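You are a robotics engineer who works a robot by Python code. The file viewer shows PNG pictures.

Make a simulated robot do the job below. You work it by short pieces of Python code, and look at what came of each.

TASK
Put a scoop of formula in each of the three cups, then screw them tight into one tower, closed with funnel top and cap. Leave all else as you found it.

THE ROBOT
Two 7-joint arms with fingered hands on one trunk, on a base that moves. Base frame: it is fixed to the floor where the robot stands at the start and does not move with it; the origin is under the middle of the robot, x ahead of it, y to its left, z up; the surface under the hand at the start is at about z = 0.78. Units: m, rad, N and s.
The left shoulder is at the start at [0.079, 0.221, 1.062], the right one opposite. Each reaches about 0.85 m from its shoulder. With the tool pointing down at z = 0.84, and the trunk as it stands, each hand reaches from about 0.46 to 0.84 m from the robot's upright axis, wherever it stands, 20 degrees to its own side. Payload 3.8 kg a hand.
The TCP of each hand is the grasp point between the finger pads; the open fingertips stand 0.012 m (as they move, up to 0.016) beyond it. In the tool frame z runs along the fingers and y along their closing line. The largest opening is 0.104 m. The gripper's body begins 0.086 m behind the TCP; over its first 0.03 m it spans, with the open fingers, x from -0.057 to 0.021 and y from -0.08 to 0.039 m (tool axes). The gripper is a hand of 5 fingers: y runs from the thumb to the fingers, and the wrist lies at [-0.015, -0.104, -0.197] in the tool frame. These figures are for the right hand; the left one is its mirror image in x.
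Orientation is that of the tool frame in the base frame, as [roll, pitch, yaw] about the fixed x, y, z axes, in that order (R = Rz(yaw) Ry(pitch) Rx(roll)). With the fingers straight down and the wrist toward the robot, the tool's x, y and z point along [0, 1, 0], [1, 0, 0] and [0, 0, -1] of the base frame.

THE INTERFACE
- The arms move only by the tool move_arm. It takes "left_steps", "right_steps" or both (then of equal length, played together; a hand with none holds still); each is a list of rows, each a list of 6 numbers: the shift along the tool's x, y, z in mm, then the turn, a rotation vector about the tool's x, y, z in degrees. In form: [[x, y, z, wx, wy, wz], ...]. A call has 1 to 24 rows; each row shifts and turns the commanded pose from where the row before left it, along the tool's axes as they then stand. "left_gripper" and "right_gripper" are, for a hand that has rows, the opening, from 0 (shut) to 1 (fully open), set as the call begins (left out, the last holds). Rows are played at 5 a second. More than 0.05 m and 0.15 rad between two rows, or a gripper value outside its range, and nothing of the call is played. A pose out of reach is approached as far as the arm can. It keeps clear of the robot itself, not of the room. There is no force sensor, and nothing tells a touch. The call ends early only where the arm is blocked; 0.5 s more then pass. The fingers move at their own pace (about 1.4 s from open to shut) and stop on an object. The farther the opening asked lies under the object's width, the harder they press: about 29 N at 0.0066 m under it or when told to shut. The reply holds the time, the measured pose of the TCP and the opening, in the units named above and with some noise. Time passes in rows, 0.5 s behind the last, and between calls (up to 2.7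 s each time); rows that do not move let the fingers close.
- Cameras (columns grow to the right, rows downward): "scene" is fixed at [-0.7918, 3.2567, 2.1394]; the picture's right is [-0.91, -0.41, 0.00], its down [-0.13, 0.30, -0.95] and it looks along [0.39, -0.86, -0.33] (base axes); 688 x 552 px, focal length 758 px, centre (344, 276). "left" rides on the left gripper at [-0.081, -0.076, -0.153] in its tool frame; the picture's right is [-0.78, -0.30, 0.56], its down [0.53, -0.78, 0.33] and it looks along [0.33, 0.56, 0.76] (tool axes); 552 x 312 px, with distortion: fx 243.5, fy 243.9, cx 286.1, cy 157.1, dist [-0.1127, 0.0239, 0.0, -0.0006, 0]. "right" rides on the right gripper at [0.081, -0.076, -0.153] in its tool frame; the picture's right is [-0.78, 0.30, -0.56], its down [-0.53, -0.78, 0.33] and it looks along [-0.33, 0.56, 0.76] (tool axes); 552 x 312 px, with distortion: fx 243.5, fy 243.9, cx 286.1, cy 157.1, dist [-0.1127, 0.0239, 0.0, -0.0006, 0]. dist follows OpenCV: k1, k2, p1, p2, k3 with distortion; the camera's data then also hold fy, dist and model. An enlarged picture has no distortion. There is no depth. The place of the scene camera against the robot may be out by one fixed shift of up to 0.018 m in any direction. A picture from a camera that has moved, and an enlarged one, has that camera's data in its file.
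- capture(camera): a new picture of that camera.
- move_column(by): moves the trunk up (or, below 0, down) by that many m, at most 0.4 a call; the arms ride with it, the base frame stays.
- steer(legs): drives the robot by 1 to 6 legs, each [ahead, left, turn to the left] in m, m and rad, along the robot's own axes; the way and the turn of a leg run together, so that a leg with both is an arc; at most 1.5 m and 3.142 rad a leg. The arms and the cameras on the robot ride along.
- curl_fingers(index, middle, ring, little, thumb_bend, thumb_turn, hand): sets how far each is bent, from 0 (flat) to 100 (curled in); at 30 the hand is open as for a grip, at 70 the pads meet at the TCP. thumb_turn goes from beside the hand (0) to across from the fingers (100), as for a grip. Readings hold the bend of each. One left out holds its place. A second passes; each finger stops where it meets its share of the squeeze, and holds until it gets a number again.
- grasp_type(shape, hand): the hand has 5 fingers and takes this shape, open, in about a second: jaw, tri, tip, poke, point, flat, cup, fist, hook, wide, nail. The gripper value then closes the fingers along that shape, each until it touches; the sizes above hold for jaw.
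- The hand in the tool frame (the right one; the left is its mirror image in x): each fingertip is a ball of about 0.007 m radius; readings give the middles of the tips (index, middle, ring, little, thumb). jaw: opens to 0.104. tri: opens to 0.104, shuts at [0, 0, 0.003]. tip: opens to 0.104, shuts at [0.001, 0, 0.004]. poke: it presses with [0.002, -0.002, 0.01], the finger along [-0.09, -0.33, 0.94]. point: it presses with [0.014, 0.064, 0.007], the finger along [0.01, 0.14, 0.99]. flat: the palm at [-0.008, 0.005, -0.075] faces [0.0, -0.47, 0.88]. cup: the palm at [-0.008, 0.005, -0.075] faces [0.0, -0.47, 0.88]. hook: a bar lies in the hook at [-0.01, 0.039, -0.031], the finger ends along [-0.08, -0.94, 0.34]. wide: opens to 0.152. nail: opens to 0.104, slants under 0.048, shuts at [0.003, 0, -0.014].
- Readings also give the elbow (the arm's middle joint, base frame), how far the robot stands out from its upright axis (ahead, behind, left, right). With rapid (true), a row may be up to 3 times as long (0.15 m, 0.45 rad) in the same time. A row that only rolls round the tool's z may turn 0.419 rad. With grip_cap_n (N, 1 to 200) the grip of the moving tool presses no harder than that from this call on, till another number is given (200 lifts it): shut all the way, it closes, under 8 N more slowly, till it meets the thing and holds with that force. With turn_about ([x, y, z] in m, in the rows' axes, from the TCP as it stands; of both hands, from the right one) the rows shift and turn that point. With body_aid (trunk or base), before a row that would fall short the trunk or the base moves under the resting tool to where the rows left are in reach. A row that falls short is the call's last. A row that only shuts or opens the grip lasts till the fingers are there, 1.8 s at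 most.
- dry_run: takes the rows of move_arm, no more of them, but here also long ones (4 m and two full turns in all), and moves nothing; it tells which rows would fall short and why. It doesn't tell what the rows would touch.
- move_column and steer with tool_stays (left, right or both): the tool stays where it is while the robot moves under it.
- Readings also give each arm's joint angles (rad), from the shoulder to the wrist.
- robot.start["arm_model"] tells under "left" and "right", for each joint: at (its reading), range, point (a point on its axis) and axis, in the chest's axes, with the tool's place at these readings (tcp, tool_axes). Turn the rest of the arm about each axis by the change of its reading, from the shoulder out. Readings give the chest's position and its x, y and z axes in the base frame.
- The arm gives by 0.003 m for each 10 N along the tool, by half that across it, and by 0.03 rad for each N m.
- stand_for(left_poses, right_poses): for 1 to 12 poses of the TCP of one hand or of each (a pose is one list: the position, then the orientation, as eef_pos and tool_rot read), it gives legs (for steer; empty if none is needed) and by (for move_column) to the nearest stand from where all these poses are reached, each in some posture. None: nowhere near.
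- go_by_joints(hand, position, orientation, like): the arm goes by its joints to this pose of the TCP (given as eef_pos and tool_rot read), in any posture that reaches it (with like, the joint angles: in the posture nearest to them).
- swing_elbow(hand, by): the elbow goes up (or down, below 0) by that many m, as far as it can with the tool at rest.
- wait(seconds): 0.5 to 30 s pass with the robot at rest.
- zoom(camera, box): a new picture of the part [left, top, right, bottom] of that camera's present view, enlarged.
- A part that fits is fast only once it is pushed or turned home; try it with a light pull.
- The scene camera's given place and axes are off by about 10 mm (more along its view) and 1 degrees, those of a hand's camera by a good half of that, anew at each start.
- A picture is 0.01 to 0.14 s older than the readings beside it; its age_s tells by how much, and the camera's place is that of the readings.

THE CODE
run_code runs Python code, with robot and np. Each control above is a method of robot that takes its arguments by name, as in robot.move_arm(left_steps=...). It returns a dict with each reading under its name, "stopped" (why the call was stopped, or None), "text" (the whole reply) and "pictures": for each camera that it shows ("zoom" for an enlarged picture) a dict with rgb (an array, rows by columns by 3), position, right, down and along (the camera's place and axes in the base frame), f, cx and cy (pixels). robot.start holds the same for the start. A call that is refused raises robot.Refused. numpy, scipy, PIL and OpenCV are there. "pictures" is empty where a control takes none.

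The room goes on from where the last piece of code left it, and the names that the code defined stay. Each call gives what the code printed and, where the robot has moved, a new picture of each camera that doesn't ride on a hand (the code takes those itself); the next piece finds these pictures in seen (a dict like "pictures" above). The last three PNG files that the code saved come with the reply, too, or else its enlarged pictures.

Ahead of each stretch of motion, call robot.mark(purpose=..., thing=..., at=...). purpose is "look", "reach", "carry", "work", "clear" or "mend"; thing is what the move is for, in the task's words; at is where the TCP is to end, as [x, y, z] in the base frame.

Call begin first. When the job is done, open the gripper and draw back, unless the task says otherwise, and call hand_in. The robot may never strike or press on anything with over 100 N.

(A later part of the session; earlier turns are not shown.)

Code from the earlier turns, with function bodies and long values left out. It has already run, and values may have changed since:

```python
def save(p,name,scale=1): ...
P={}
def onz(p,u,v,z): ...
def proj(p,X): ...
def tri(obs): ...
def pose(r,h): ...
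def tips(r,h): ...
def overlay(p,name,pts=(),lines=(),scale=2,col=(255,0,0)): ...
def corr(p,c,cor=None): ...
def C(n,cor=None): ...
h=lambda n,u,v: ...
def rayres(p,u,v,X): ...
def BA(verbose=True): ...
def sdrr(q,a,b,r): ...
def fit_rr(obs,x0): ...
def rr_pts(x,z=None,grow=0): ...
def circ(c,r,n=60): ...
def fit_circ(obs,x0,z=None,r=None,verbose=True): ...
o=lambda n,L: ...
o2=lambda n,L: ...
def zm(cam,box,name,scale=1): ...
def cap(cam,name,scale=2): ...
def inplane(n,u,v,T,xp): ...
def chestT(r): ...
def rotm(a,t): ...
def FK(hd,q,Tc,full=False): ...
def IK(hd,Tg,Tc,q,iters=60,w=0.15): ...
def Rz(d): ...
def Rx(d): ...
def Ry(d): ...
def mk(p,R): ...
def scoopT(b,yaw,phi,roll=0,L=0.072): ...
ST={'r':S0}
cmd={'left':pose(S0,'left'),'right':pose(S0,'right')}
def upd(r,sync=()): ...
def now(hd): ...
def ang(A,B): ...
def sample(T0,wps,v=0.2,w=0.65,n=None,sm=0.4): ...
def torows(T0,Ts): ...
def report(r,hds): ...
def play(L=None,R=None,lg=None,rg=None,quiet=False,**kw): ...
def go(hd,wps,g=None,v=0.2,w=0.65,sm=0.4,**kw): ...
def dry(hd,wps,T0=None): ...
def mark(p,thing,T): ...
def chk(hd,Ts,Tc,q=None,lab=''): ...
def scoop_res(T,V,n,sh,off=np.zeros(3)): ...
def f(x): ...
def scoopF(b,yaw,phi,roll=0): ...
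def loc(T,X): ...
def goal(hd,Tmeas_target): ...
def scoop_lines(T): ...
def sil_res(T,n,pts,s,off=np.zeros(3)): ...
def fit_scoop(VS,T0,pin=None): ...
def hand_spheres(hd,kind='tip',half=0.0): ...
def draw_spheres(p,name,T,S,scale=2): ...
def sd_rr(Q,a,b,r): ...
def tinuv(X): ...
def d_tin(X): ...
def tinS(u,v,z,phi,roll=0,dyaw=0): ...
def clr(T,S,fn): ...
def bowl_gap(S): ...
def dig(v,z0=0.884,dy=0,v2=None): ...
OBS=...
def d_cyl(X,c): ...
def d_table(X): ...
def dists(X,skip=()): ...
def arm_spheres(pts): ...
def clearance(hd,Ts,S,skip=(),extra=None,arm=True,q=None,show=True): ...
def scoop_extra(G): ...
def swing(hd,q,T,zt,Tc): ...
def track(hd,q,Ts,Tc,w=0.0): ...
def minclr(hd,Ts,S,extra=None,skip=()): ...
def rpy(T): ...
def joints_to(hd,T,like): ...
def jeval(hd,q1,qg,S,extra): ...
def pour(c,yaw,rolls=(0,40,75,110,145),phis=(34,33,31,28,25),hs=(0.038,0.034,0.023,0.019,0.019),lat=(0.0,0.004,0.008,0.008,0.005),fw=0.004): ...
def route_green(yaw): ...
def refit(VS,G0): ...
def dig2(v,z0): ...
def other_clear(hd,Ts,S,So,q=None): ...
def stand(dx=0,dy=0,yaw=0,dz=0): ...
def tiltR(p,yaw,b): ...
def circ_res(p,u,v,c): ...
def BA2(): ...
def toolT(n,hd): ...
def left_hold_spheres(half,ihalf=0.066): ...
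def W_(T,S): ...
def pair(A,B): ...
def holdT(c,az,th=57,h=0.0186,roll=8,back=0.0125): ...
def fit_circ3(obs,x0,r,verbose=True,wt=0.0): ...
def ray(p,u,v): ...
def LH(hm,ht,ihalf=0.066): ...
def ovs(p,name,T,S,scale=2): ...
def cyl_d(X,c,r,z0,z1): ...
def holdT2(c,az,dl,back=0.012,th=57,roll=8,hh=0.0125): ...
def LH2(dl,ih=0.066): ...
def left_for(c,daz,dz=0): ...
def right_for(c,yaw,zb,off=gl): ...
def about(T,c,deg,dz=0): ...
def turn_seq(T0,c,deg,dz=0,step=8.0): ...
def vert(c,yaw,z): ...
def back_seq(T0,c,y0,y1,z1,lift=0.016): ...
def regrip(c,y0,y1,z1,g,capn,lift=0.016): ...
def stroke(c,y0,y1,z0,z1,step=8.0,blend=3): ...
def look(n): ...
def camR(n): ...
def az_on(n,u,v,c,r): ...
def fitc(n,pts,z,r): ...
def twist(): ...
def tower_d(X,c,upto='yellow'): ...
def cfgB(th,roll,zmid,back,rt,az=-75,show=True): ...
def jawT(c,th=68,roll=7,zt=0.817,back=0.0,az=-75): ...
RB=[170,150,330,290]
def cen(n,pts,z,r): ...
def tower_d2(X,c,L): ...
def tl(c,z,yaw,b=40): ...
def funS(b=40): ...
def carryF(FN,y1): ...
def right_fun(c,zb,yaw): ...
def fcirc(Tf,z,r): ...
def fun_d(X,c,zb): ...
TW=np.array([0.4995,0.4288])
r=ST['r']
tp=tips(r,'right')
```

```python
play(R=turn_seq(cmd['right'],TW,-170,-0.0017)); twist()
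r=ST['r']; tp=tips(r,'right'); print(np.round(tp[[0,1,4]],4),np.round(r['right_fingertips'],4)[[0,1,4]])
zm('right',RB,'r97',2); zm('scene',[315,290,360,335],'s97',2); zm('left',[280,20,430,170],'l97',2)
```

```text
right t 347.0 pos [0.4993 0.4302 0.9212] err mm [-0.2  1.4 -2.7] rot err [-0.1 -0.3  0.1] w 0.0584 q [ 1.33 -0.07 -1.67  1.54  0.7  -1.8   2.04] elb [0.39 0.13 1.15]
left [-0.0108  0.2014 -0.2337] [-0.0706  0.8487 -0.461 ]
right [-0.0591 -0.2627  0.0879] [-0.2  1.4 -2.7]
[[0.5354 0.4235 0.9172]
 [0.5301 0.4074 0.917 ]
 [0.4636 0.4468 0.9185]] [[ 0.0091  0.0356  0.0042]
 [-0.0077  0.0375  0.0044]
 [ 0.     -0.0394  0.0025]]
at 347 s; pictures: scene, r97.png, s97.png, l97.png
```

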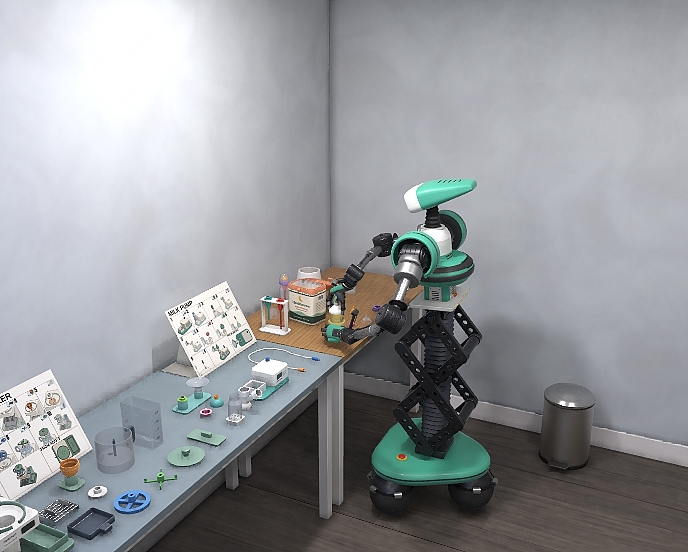

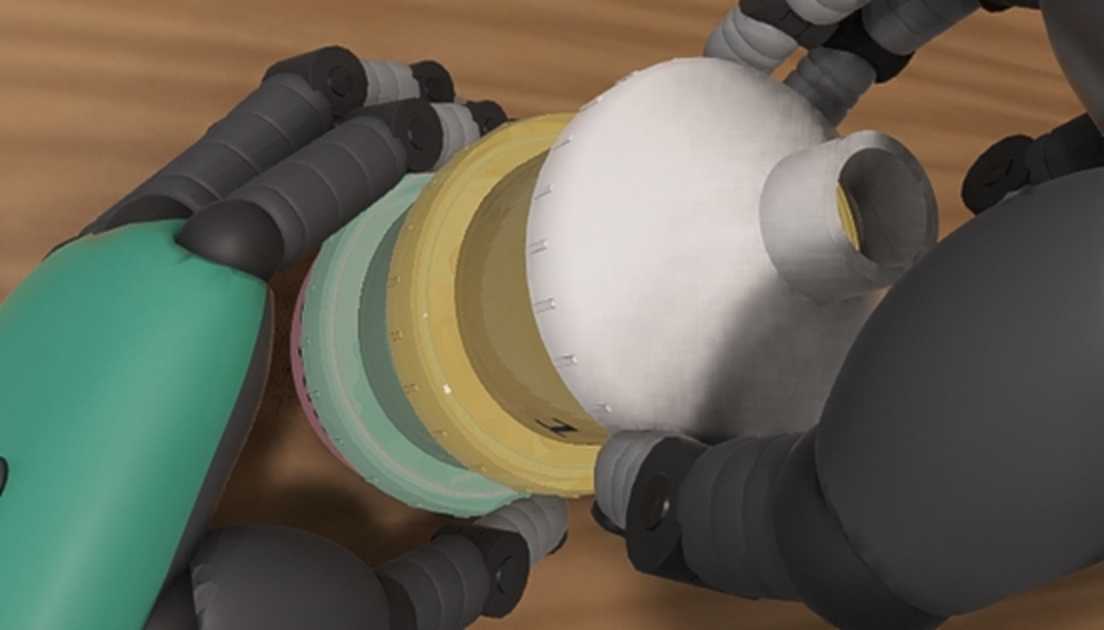

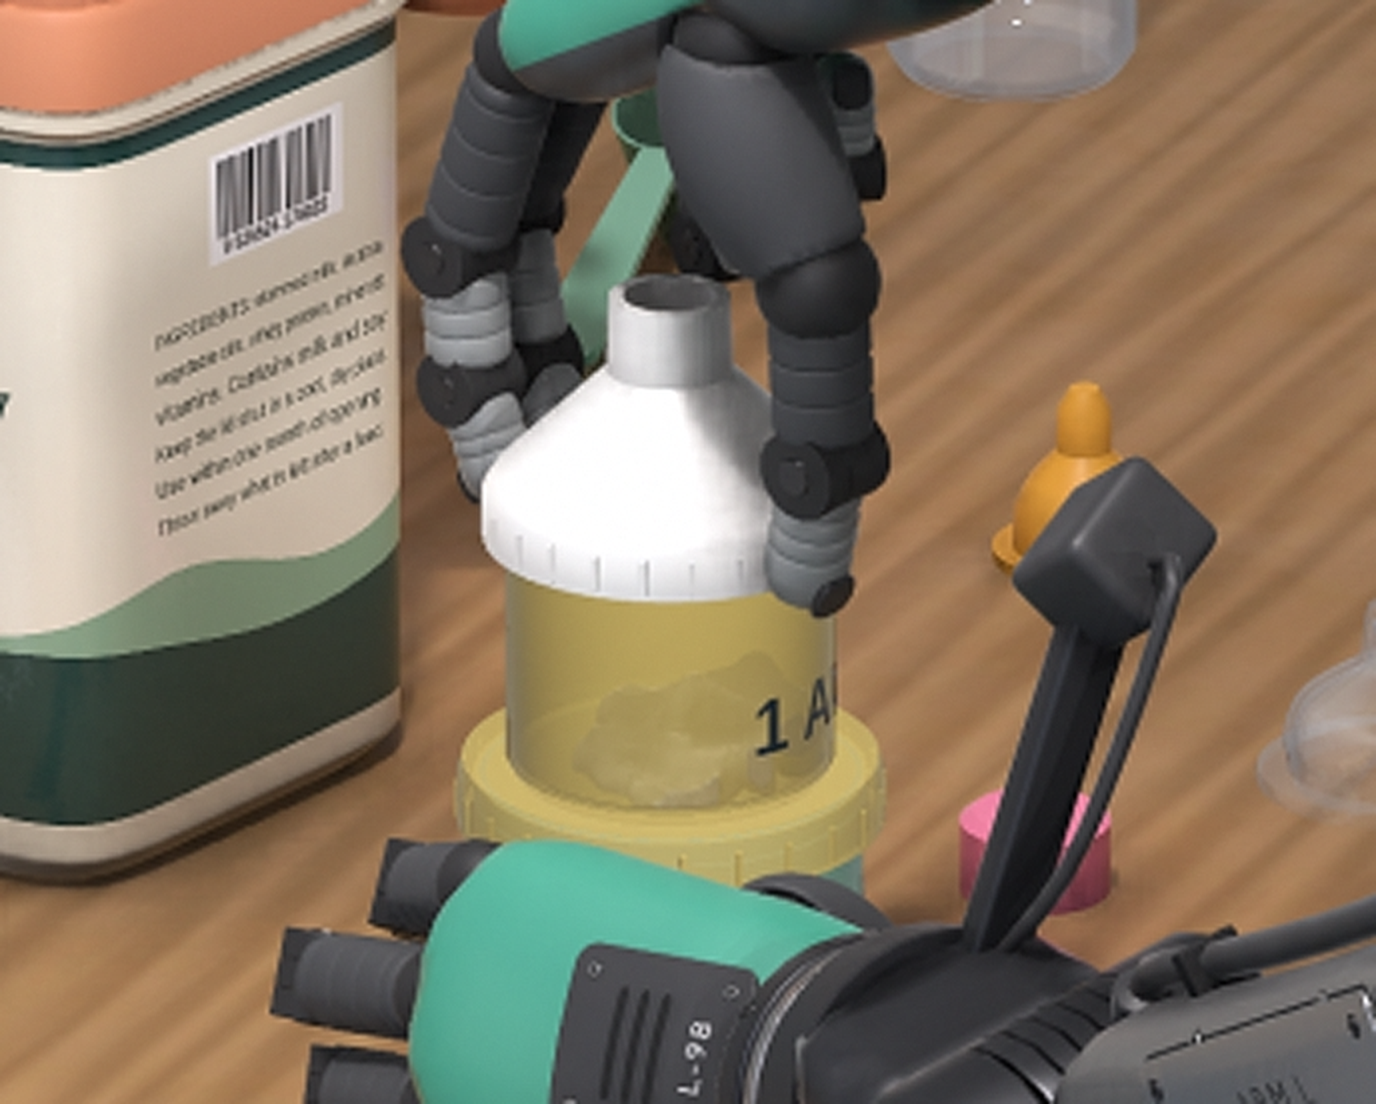

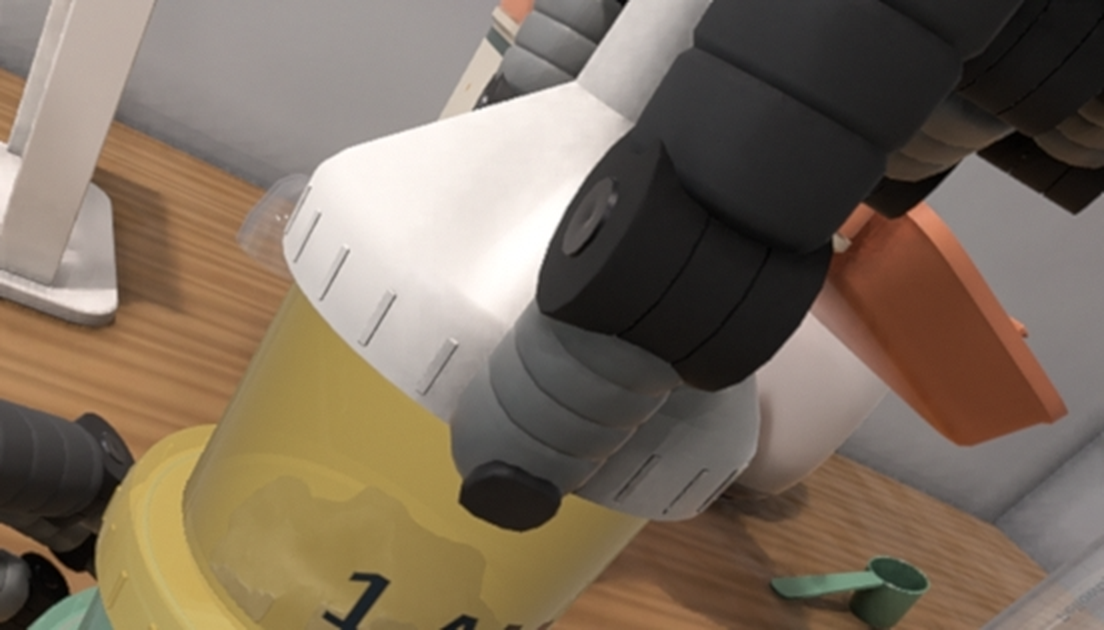

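```python
mark('work','funnel top on yellow cup',vert(TW,12,0.923))
regrip(TW,-25,125,0.9252,0.82,29,lift=0.004)
r=ST['r']; tp=tips(r,'right'); print(np.round(tp[[0,1,4]],4),np.linalg.norm(tp[[0,1,4],:2]-TW,axis=1))
assert np.abs(tp[[0,1,4],2]-0.9185).max()<0.004 and np.abs(np.linalg.norm(tp[[0,1,4],:2]-TW,axis=1)-0.039).max()<0.003
zm('right',RB,'r98a',2)
play(R=turn_seq(cmd['right'],TW,-112,-0.0012)); twist()
r=ST['r']; tp=tips(r,'right'); print(np.round(tp[[0,1,4]],4),np.round(r['right_fingertips'],4)[[0,1,4]])
zm('right',RB,'r98',2); zm('scene',[320,296,356,332],'s98',2); zm('left',[280,40,430,190],'l98',2)
```

```text
right t 353.1 pos [0.4998 0.4295 0.9222] err mm [ 0.3  0.7 -3. ] rot err [ 0.3  0.  -0. ] w 0.0576 q [ 1.38  0.13 -1.59  1.22  1.97 -1.17 -1.24] elb [0.4  0.08 1.17]
[[0.4717 0.4536 0.918 ]
 [0.4866 0.4641 0.9184]
 [0.522  0.398  0.9189]] [0.0372 0.0376 0.0381]
right t 356.6 pos [0.4983 0.4297 0.9211] err mm [-1.2  0.9 -2.9] rot err [ 0.6 -0.5  1.3] w 0.0504 q [ 1.46  0.15 -1.79  1.79  0.69 -1.32  1.59] elb [0.4  0.07 1.19]
left [-0.063   0.3029 -1.6432] [-1.4706 -0.3513  2.239 ]
right [ 0.6445 -0.4679  1.3329] [-1.2  0.9 -2.9]
[[0.5284 0.4486 0.9177]
 [0.5353 0.4309 0.9176]
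 [0.463  0.4126 0.9175]] [[ 0.0108  0.0338  0.0039]
 [-0.008   0.0361  0.0038]
 [-0.0078 -0.0385  0.0031]]
at 357 s; pictures: scene, r98.png, s98.png, l98.png
```

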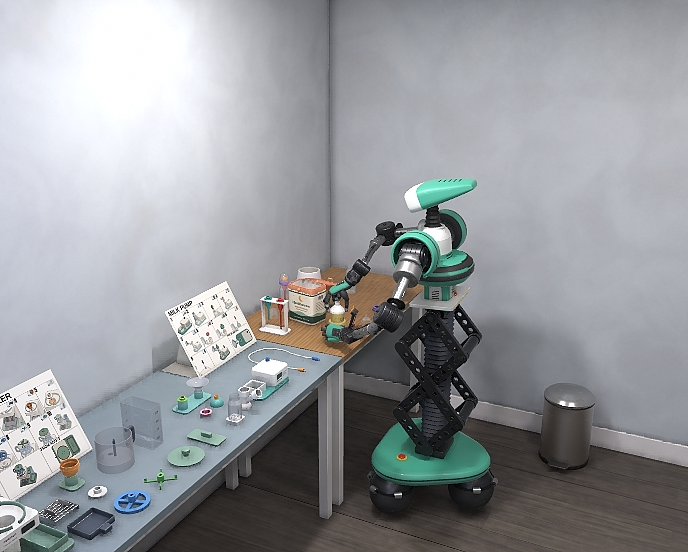

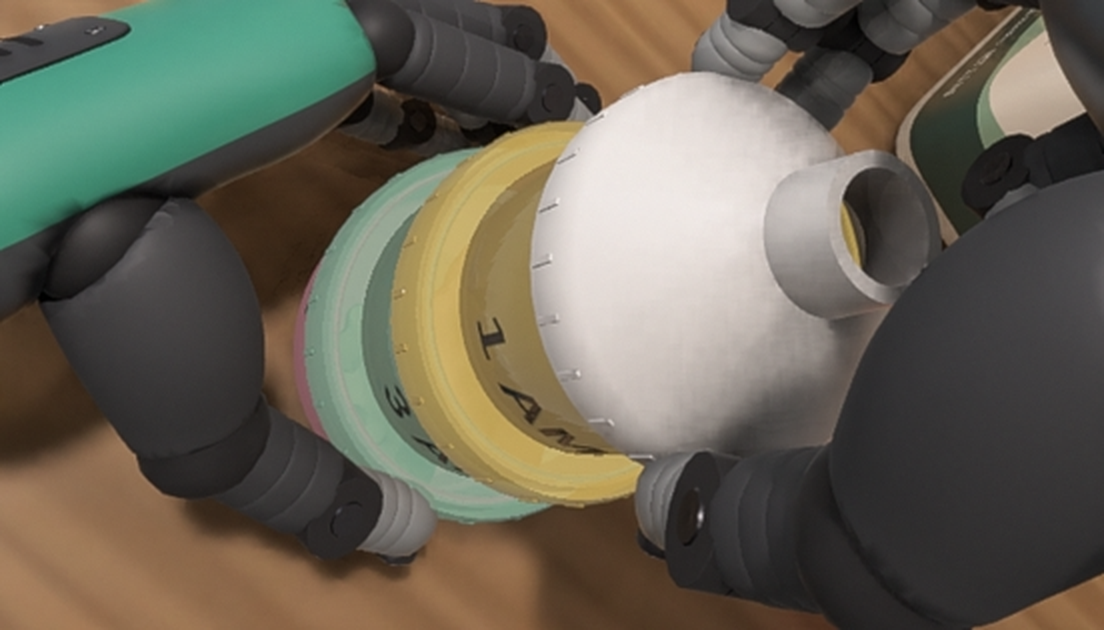

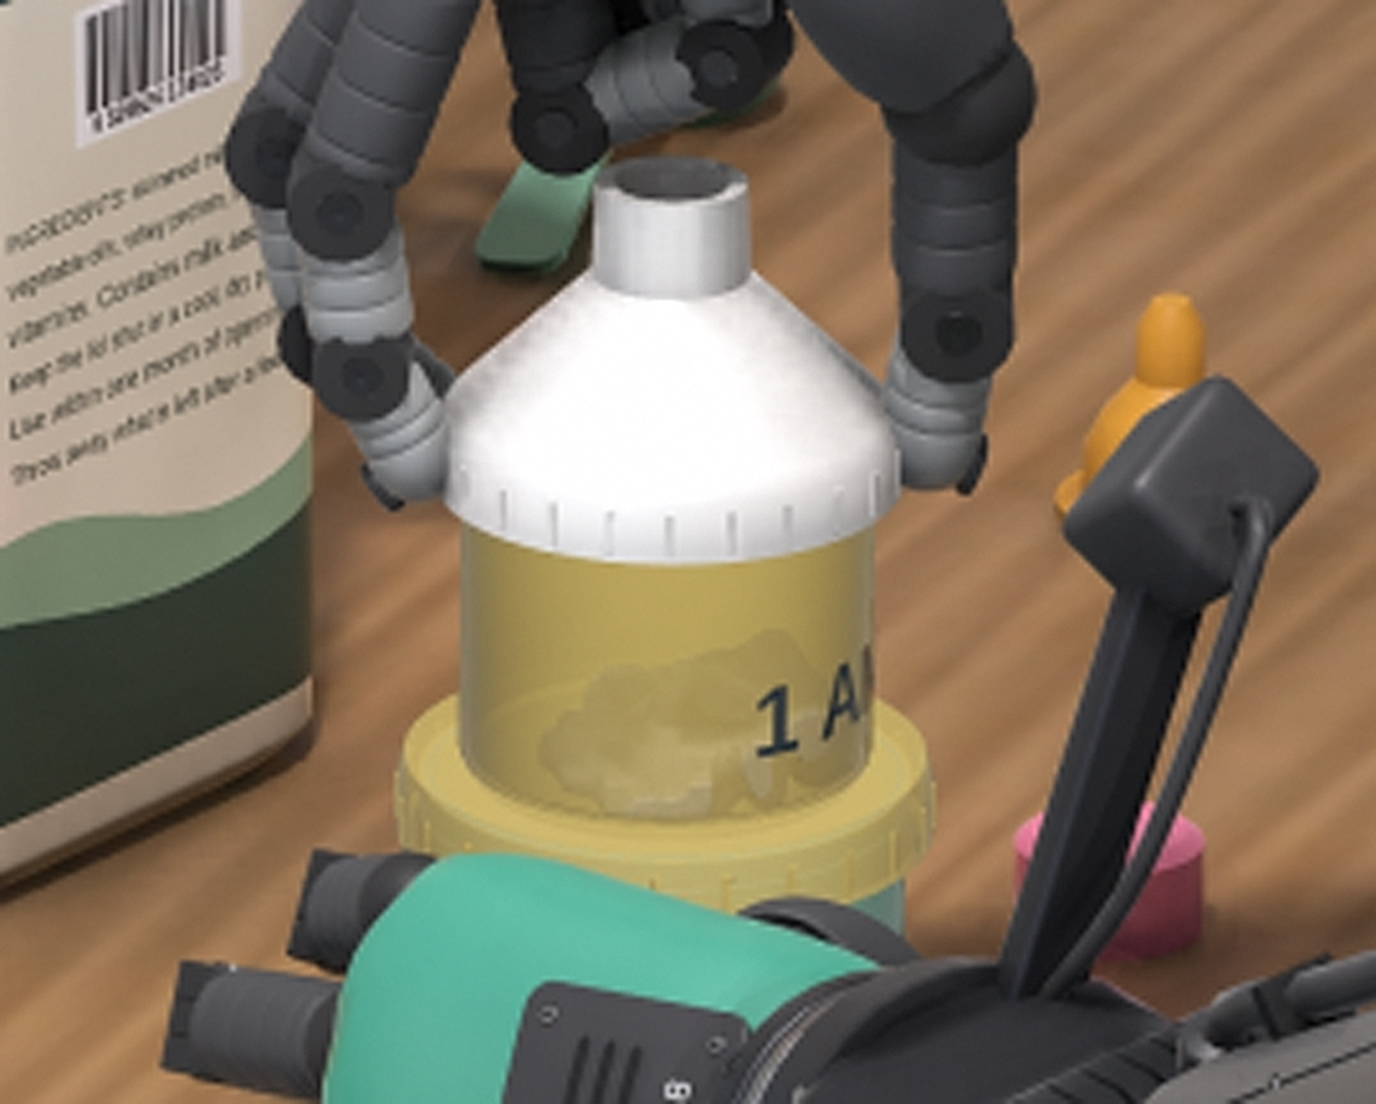

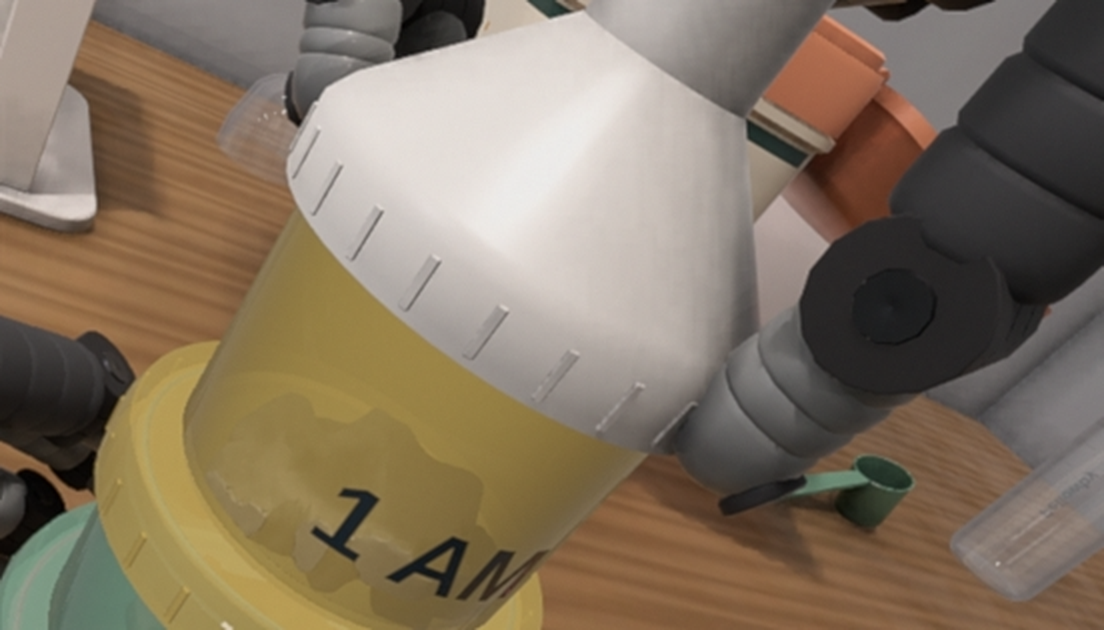

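```python
play(R=turn_seq(cmd['right'],TW+[-0.0005,0.0003],-12,0.0,step=4.5)); twist()
r=ST['r']; print(np.round(r['right_fingertips'],4)[[0,1,4]])
zm('right',RB,'r99',2); zm('scene',[320,296,356,332],'s99',2); zm('left',[280,40,430,190],'l99',2)
```

```text
right t 358.1 pos [0.499  0.4287 0.9208] err mm [-0.4 -0.  -3.2] rot err [ 0.1 -0.3  2. ] w 0.0503 q [ 1.43  0.09 -1.77  1.74  0.69 -1.47  1.73] elb [0.4  0.09 1.18]
left [ 0.1125  0.3988 -2.0207] [-2.5706  0.9487 -0.161 ]
right [ 0.1257 -0.3163  1.9907] [-0.4267 -0.0026 -3.2   ]
[[ 0.0101  0.0336  0.0036]
 [-0.0082  0.0357  0.0033]
 [-0.0039 -0.0398  0.0028]]
at 358 s; pictures: scene, r99.png, s99.png, l99.png
```

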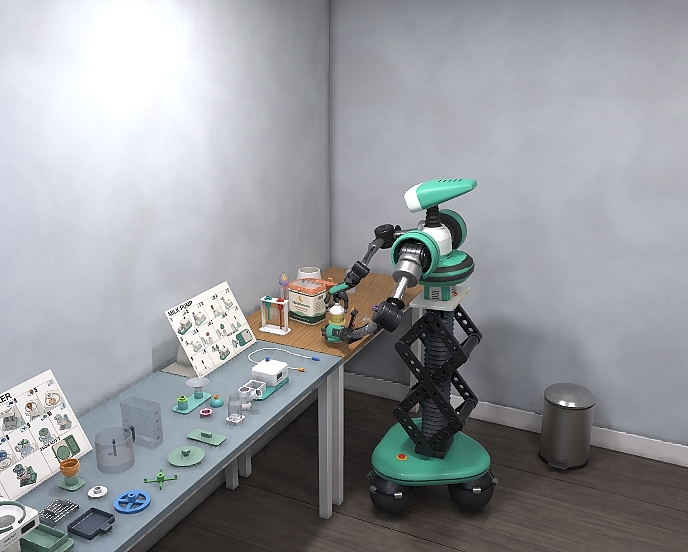

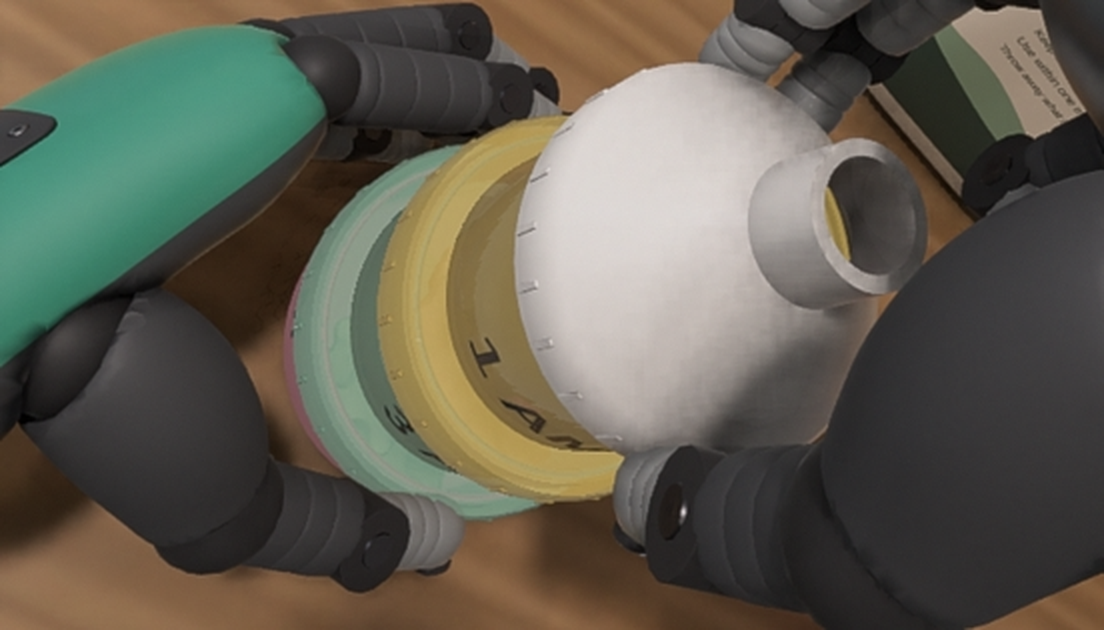

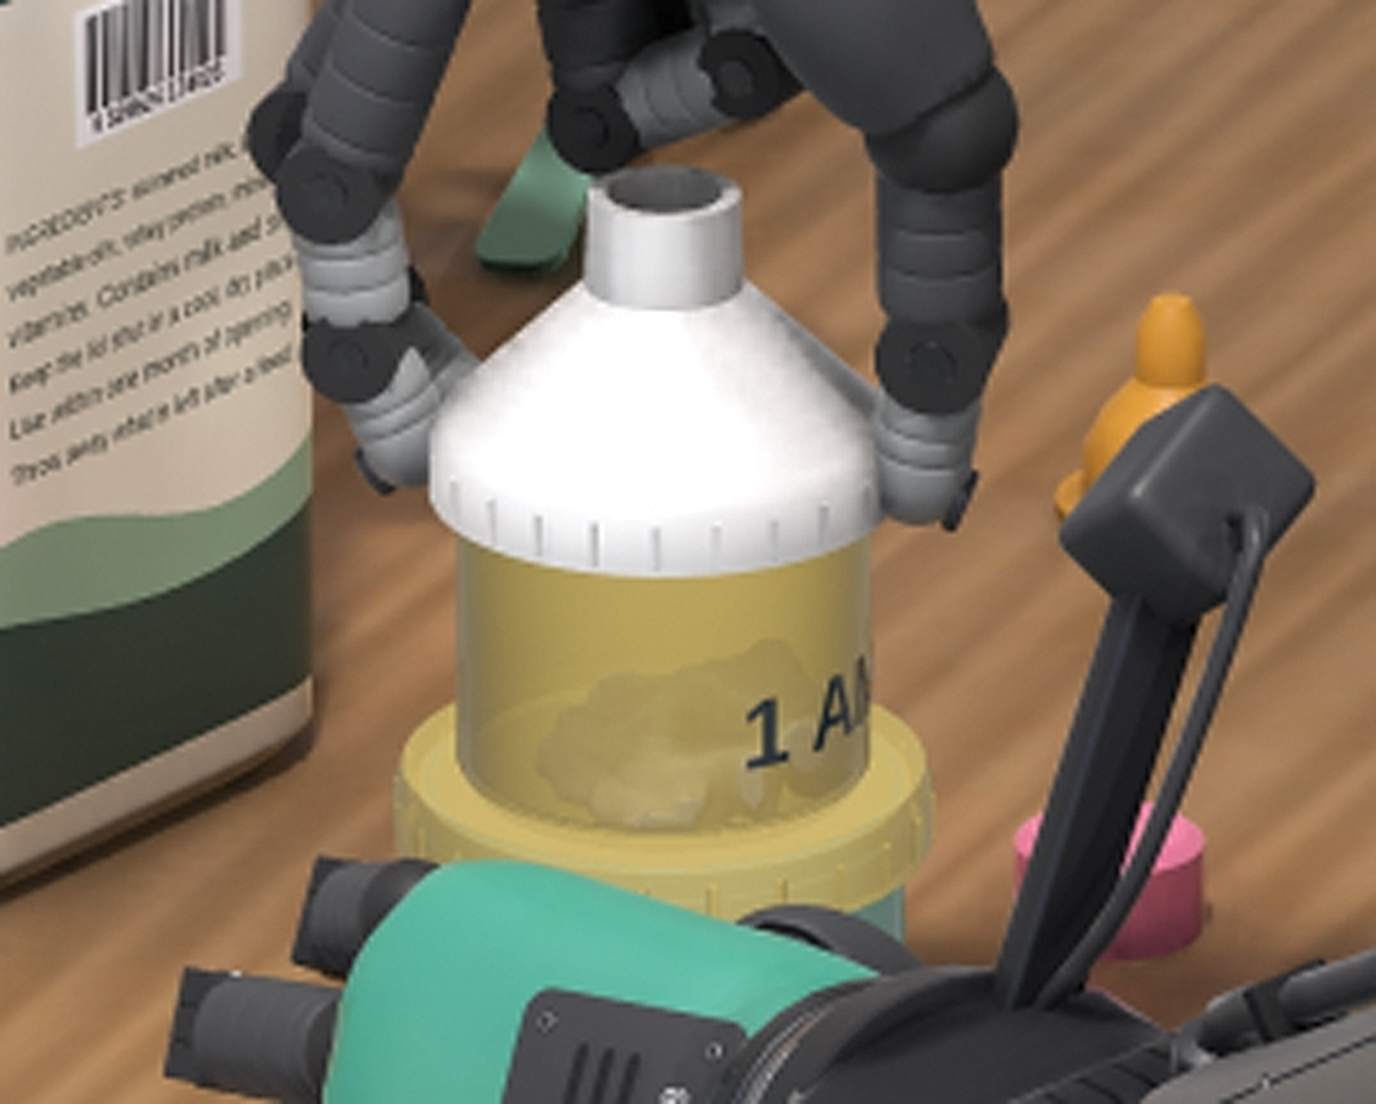

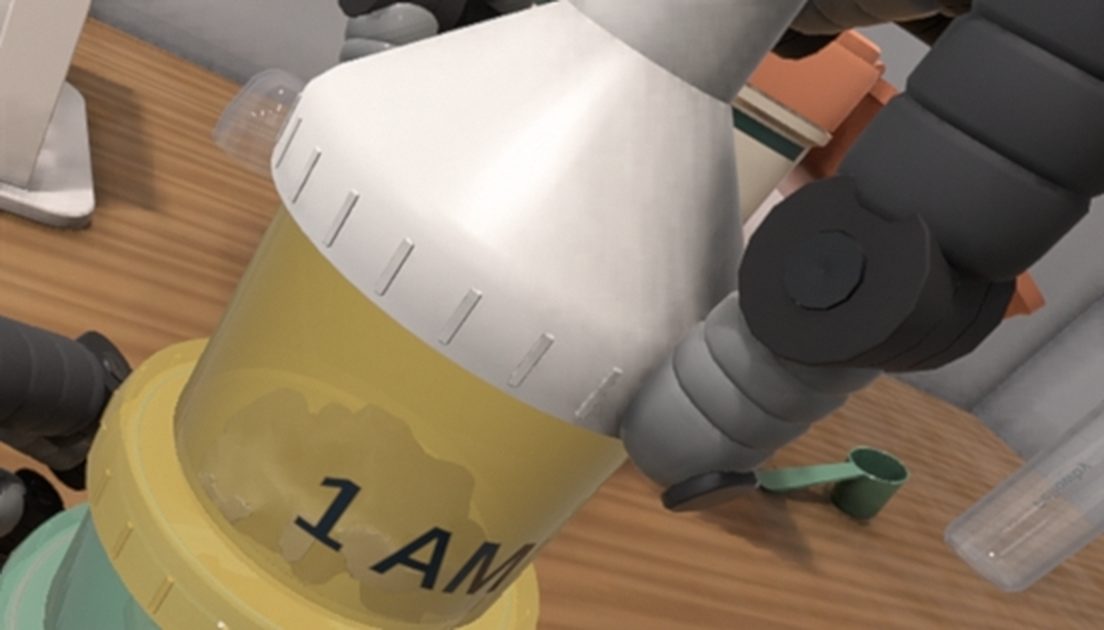

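```python
p=cap('right','r100'); p=cap('left','l100'); 
print(proj(C('r100'),np.array([0.4988,0.2621,0.7945])),proj(C('l100'),np.array([0.4988,0.2621,0.7945])))
p=cap('scene','s100'); u,v=proj(C('s100'),np.array([0.4988,0.2621,0.7945]))[0]; print(u,v)
print([k for k in P.keys()][:400])
```

```text
[[328.3302 284.1274]] [[393.6507 227.1801]]
351.7659245431716 323.2697585668808
['scene0', 'l0', 'r0', 'z1', 'z2', 'z3', 'z4', 'z5', 'z6', 'z7', 'z8', 'z9', 'z10', 'z11', 'z12', 'z13', 'z14', 'z15', 'z16', 's_pink', 's_green', 's_hand', 's_rob', 's_yel', 'l1', 'r1', 'l1a', 'l1b', 'r1a', 'r1b', 'l1c', 'l1d', 'l1e', 'r2', 'r2a', 's2', 'r3', 'r3a', 's3', 'l4', 'r4', 's4', 'r4a', 'l4a', 'r4b', 'r5a', 'l5a', 'r6', 'l6a', 's6', 'r6a', 'r6b', 'r6c', 'l7', 'l7a', 'r7a', 'l8a', 'r8a', 'l9a', 'r9a', 's9', 'l10a', 'r10a', 's10', 'r10b', 'l10b', 'l11a', 's11', 'l12', 's12', 'r12', 'l12a', 'l12b', 'r13', 'l14a', 'r15', 'l15', 's15', 'l16', 's16', 'l17', 's17', 'l17a', 'r18', 'l18', 'r19', 'l19', 's19', 'l20', 'r20', 'r21', 'l21', 's21', 'l22', 's22', 'r22', 'l23', 's23', 'l23a', 'r24', 'l24', 'r25', 'l25', 's26', 'l27', 'r27', 's27', 'l27a', 'r28', 'l28a', 's28', 'r29', 'l29', 'r29a', 'l29a', 'l29b', 's30', 'r31', 'r32', 'r33', 'l33', 's33', 's34', 'r34', 'l35', 's35', 'l36', 's36', 'r36', 'l36b', 'l37', 'l38', 'l39', 'l40', 'l40z', 's40z', 'l41', 'r41', 'l42', 'l43', 'l44', 's44z', 'l45', 'r45', 's45', 'l46', 'r46', 'l47', 'r47', 'l48', 'r48', 'l49', 'r49', 'r49b', 's49', 'l49b', 'l50', 'l51', 'r51', 'l52', 'r52', 'l53', 'r53', 'l54', 'r54', 'l55', 'r55', 'l56', 'r56', 's56', 'l57', 'r57', 'l58', 'l59', 'r59', 'l60', 'r60', 'l61', 'r61', 'l62a', 'l62b', 'r62', 's62', 'l63', 'r63', 'l64', 'l65', 'r65', 'l66', 'l67', 'r67', 'l68', 'r68', 's68', 'l69', 'r69', 's69', 'l70', 'r70', 'r71a', 'l71',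 'r71', 'r72a', 'l72', 'r72', 'l72b', 's72', 'l73', 'r73', 'l74', 'r74', 'r75', 'l75', 'l76', 's76', 'l77', 's77', 'r77', 'l78', 'r78', 'l79', 'r79', 'l80', 's80', 'r81', 'l82', 'r82', 'l83', 'r83', 'r84', 'l84', 'l84b', 's84', 'r85', 'l85', 'r86', 'l86', 'l86b', 'r87', 'r88', 'l88', 'r89', 'l89', 'r90', 'l90', 's90', 'r91', 'l91', 's91', 'r92', 'l92', 'r93', 'l93', 'r94', 's94', 'r95', 'l95', 's95', 's96', 'r96a', 'l96', 'r97', 's97', 'l97', 'r98a', 'r98', 's98', 'l98', 'r99', 's99', 'l99', 'r100', 'l100', 's100']
at 358 s; pictures: r100.png, l100.png, s100.png
```

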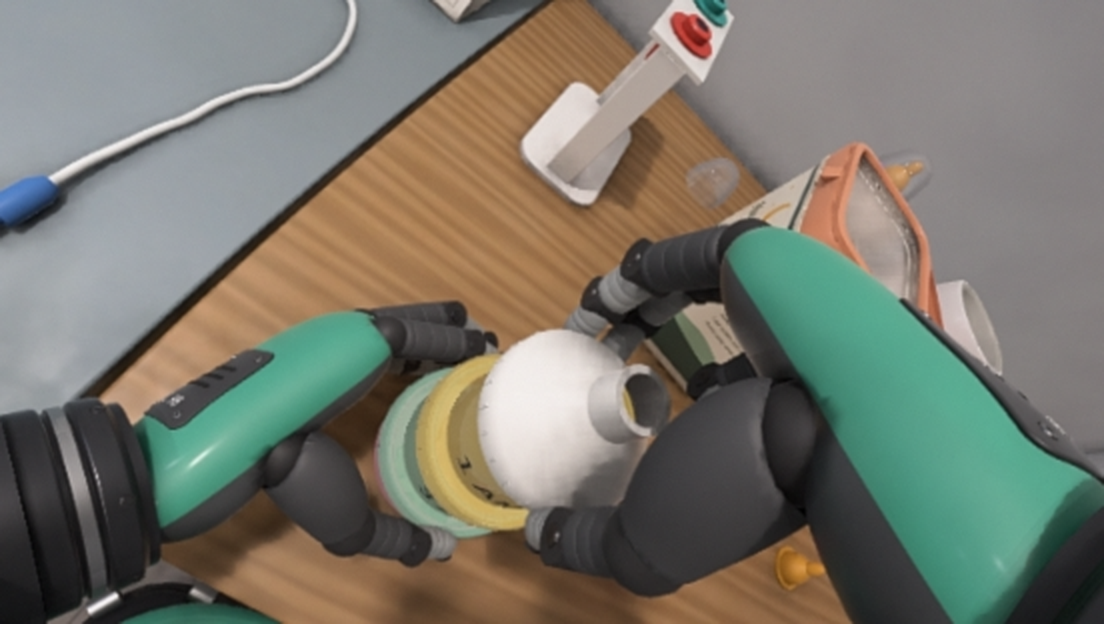

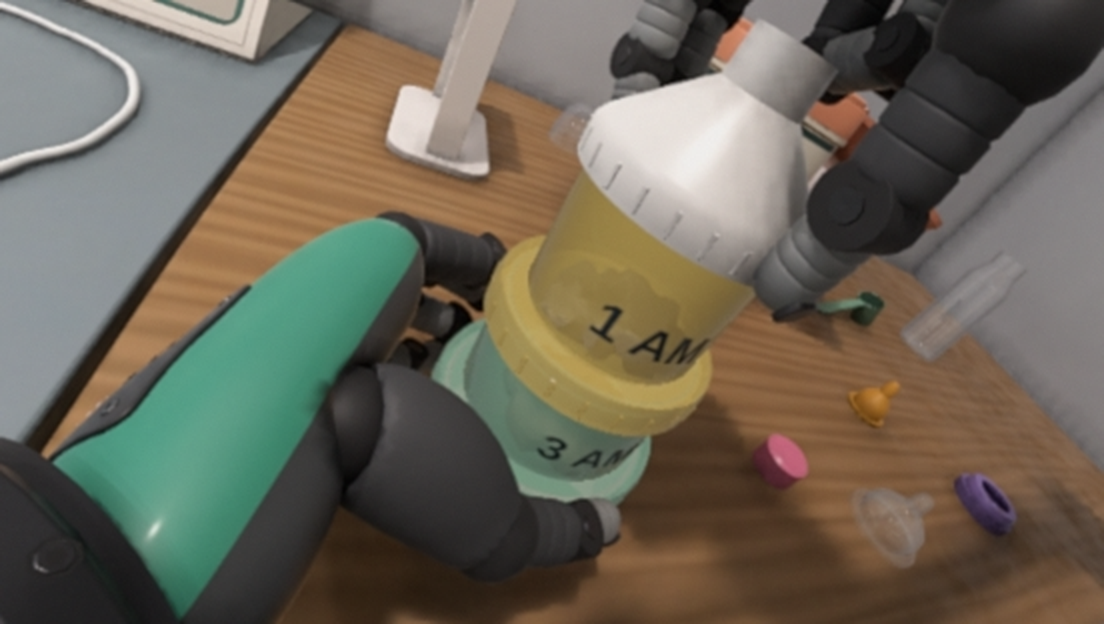

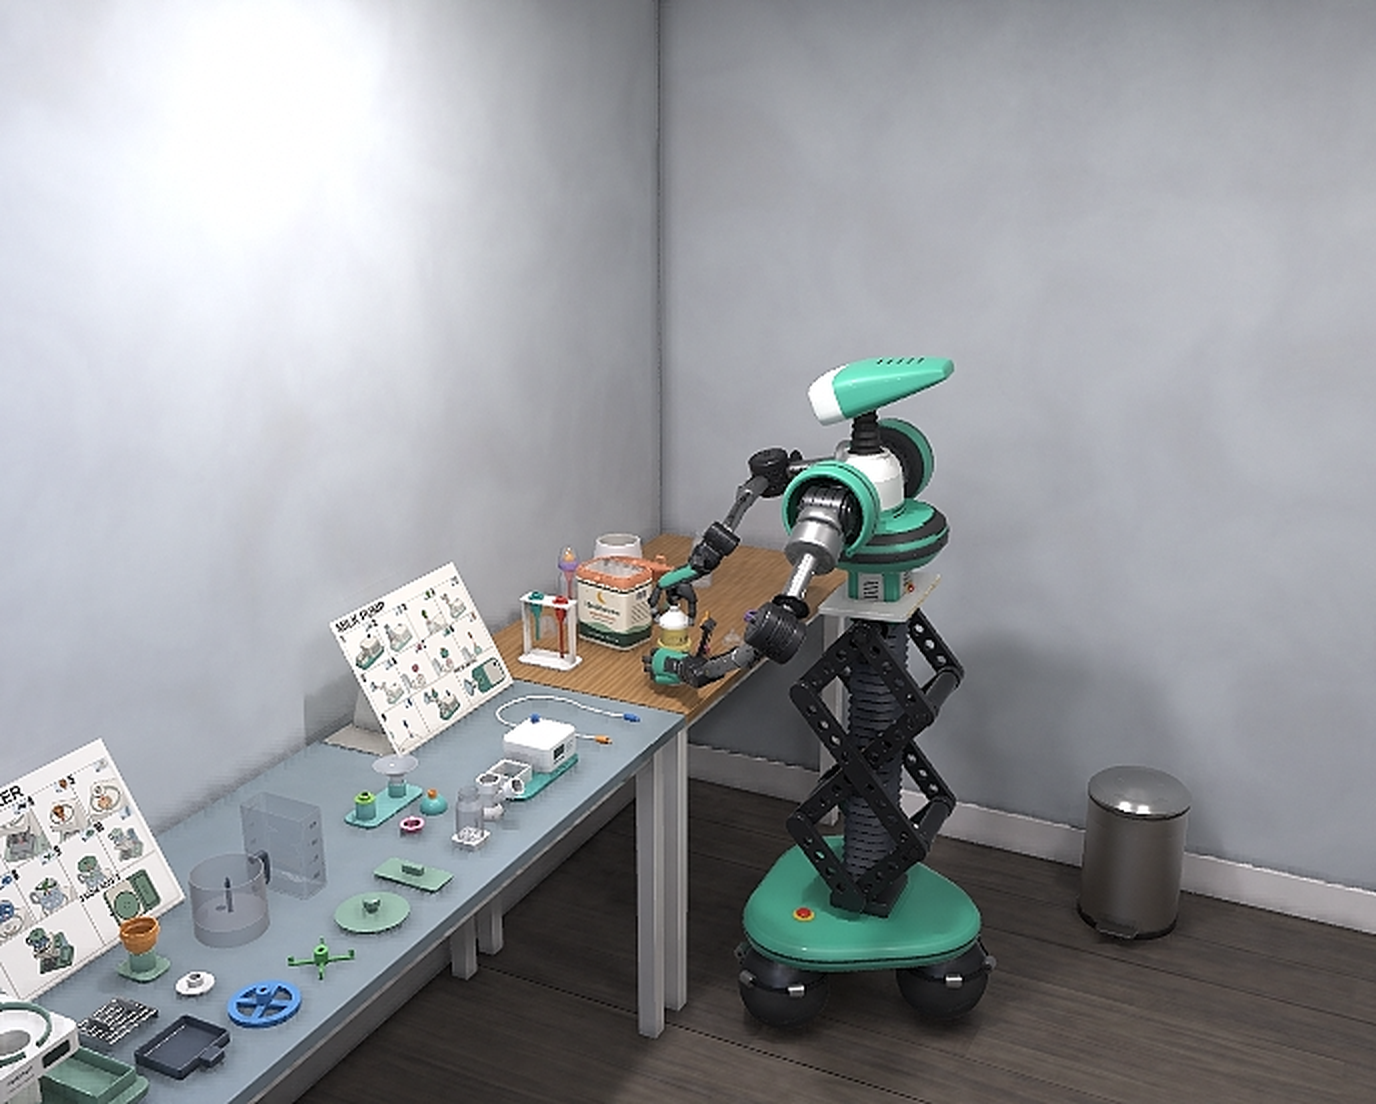

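```python
zm('left',[365,205,425,255],'l100a'); print(P['l100a']['rgb'].shape)
cc=np.array([0.4988,0.2621,0.7945])
overlay(C('l100a'),'l100a.png',[cc],[circ(cc,0.0143),circ([cc[0],cc[1],0.78],0.0143)],2)
zm('right',[280,165,350,235],'r100a')
sp=np.array([0.499,0.429,0.959])
overlay(C('r100a'),'r100a.png',[sp],[circ(sp,0.011),circ(sp-[0,0,0.013],0.011)],2)
zm('left',[350,0,430,65],'l100b')
overlay(C('l100b'),'l100b.png',[sp],[circ(sp,0.011),circ(sp-[0,0,0.013],0.011)],2)
```

```text
(315, 552, 3)
at 358 s; pictures: l100a.png, r100a.png, l100b.png
```

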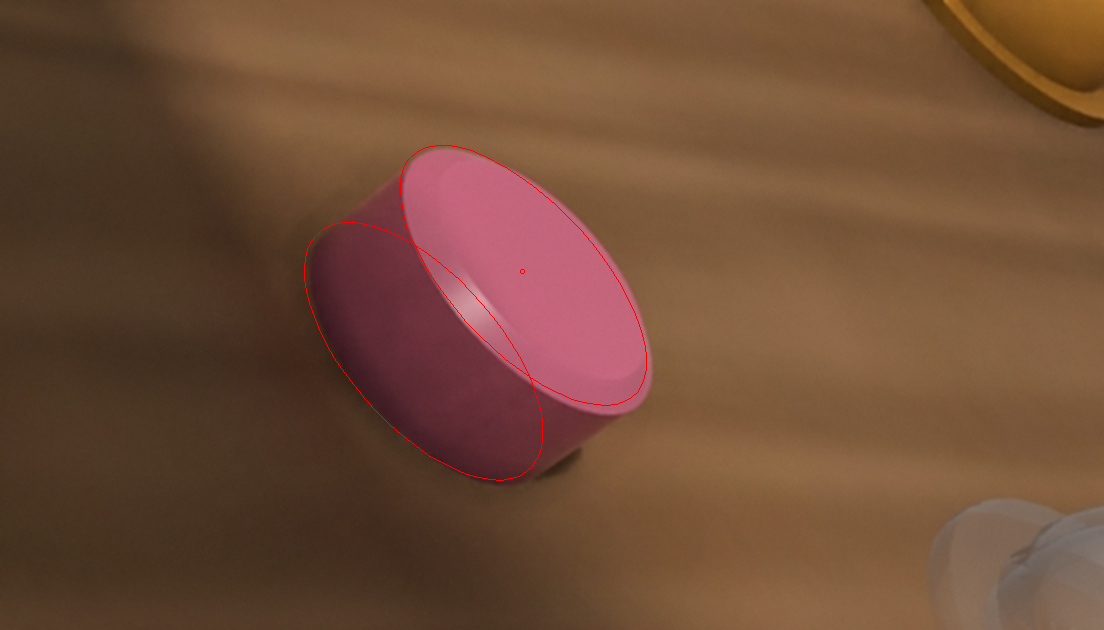

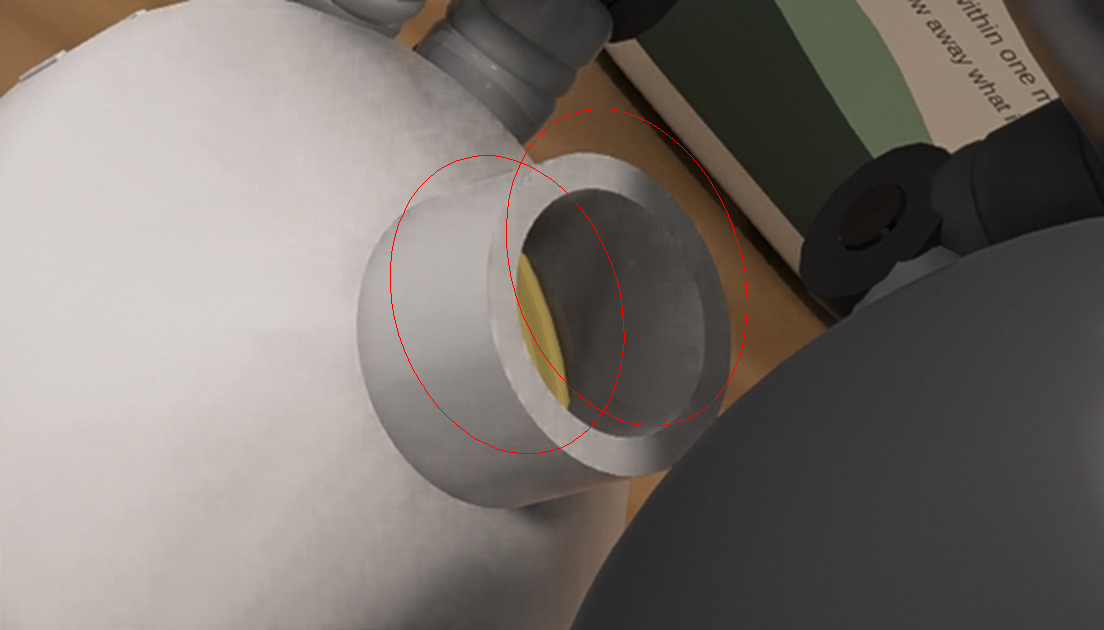

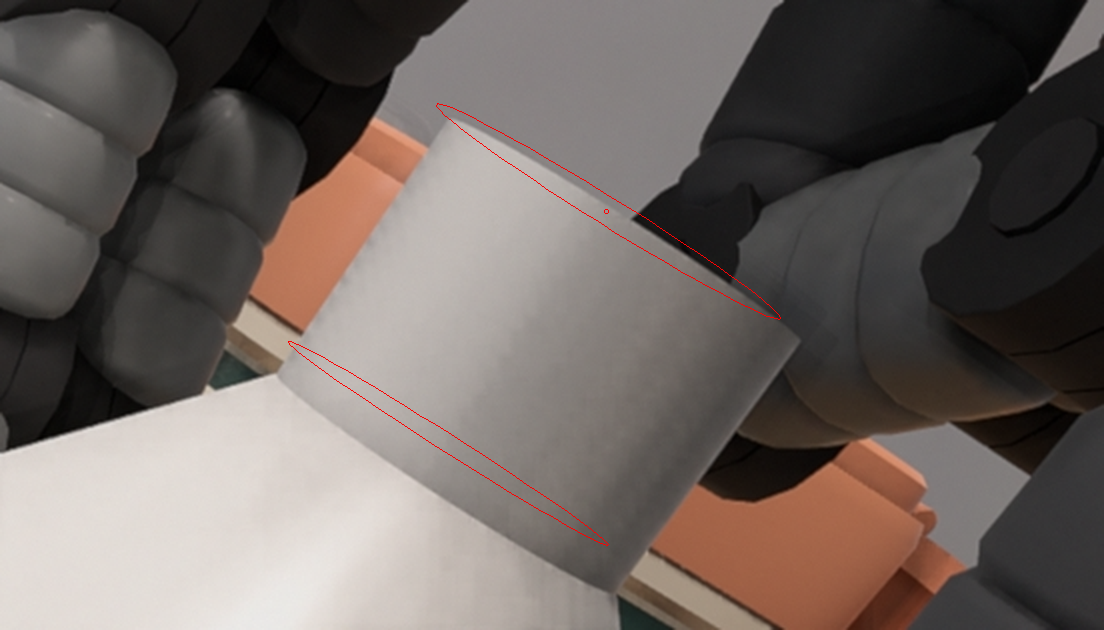

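```python
print(C('l100')['position'], C('r100')['position'])
print(OBS)
CC=np.array([0.4986,0.2620])
YAW=40
w1=[vert(TW,1,0.965)]
A=cmd['right']
wps=[(vert((0.4994,0.4287),1,0.975),0.12),(vert((0.499,0.37),15,0.975),0.2),(vert((0.499,0.28),35,0.90),0.2),(vert(CC,YAW,0.835),0.15)]
s=sample(A,wps)
print(len(s))
q=clearance('right',s+[vert(CC,YAW,0.81),vert(CC,YAW,0.796)],hand_spheres('right','tri',0.03),skip=('table','cap','pink','green','yellow','funnel'))
print(q)
```

```text
[0.3895 0.5117 0.9515] [0.4235 0.5045 1.0661]
{'pink': [np.float64(0.6222866998449529), np.float64(0.4015128210518959), 0.0403, 0.82], 'yellow': [np.float64(0.5217340663846923), np.float64(-0.10827234680713886), 0.031, 0.843], 'yellow_sk': [np.float64(0.5217340663846923), np.float64(-0.10827234680713886), 0.04, 0.792], 'cap': [0.4998, 0.2625, 0.015, 0.798], 'gteat': [0.562, 0.3345, 0.018, 0.82], 'cteat': [0.458, 0.186, 0.026, 0.822], 'oteat': [0.559, 0.1, 0.018, 0.819], 'ring': [0.465, 0.026, 0.026, 0.803], 'bottle': [0.69, -0.165, 0.026, 0.945], 'warmer': [0.84, 0.02, 0.066, 0.94], 'bottle2': [0.875, 0.21, 0.03, 0.985], 'funnel': [0.6985, 0.123, 0.035, 0.83], 'rack1': [0.755, 0.445, 0.04, 0.95], 'rack2': [0.8, 0.445, 0.04, 0.95], 'rack3': [0.84, 0.445, 0.04, 0.95]}
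12
120:gteat/h12 133:gteat/h12 138:tin/h15 132:tin/h15 120:tin/h15 110:tin/h15 100:tin/h36 83:gteat/h12 61:gteat/h0 42:cteat/h46 26:cteat/h46 21:cteat/h46 17:cteat/h49 17:cteat/h51 | margin 0.42 err 0.000
[ 1.2463  0.7255 -1.9123  1.8868  0.4707 -0.6711  1.0187]
at 358 s; pictures: none, as the robot has not moved
```

```python
A=cmd['right'].copy()
up=vert((0.4994,0.4287),4,0.975)
mark('clear','funnel top',up)
s=[A,A]+sample(A,[(up,0.12)],sm=0.3)
play(R=s,rg=0.82,quiet=True)
H=vert(CC,YAW,0.830)
mark('reach','cap',H)
go('right',[(vert((0.499,0.37),15,0.978),0.2),(vert((0.499,0.28),35,0.90),0.2),(H,0.15)],g=0.52,grip_cap_n=15)
cap('right','r101'); zm('right',RB,'r101a')
overlay(C('r101a'),'r101a.png',[cc],[circ(cc,0.0143),circ([cc[0],cc[1],0.78],0.0143)],2)
zm('left',[340,160,460,260],'l101a')
overlay(C('l101a'),'l101a.png',[cc]+list(tips(ST['r'],'right')),[circ(cc,0.0143),circ([cc[0],cc[1],0.78],0.0143)],2)
print(now('right'),ST['r']['right_fingertips'])
```

```text
right t 363.3 pos [0.5005 0.262  0.8277] err mm [ 1.9  0.  -2.3] rot err [-0.1 -0.  -0.1] w 0.0537 q [ 1.38  0.74 -1.97  1.97  0.54 -0.7   1.04] elb [ 0.34 -0.1   1.17]
[[-0.6421  0.7666  0.0001  0.5005]
 [ 0.7666  0.6421 -0.0026  0.262 ]
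 [-0.002  -0.0016 -1.      0.8277]
 [ 0.      0.      0.      1.    ]] [[0.0079, 0.0342, 0.0041], [-0.0088, 0.0339, 0.0037], [-0.0249, -0.0069, -0.0552], [-0.036, -0.0079, -0.0623], [-0.0005, -0.0349, 0.0032]]
at 363 s; pictures: scene, r101.png, r101a.png, l101a.png
```

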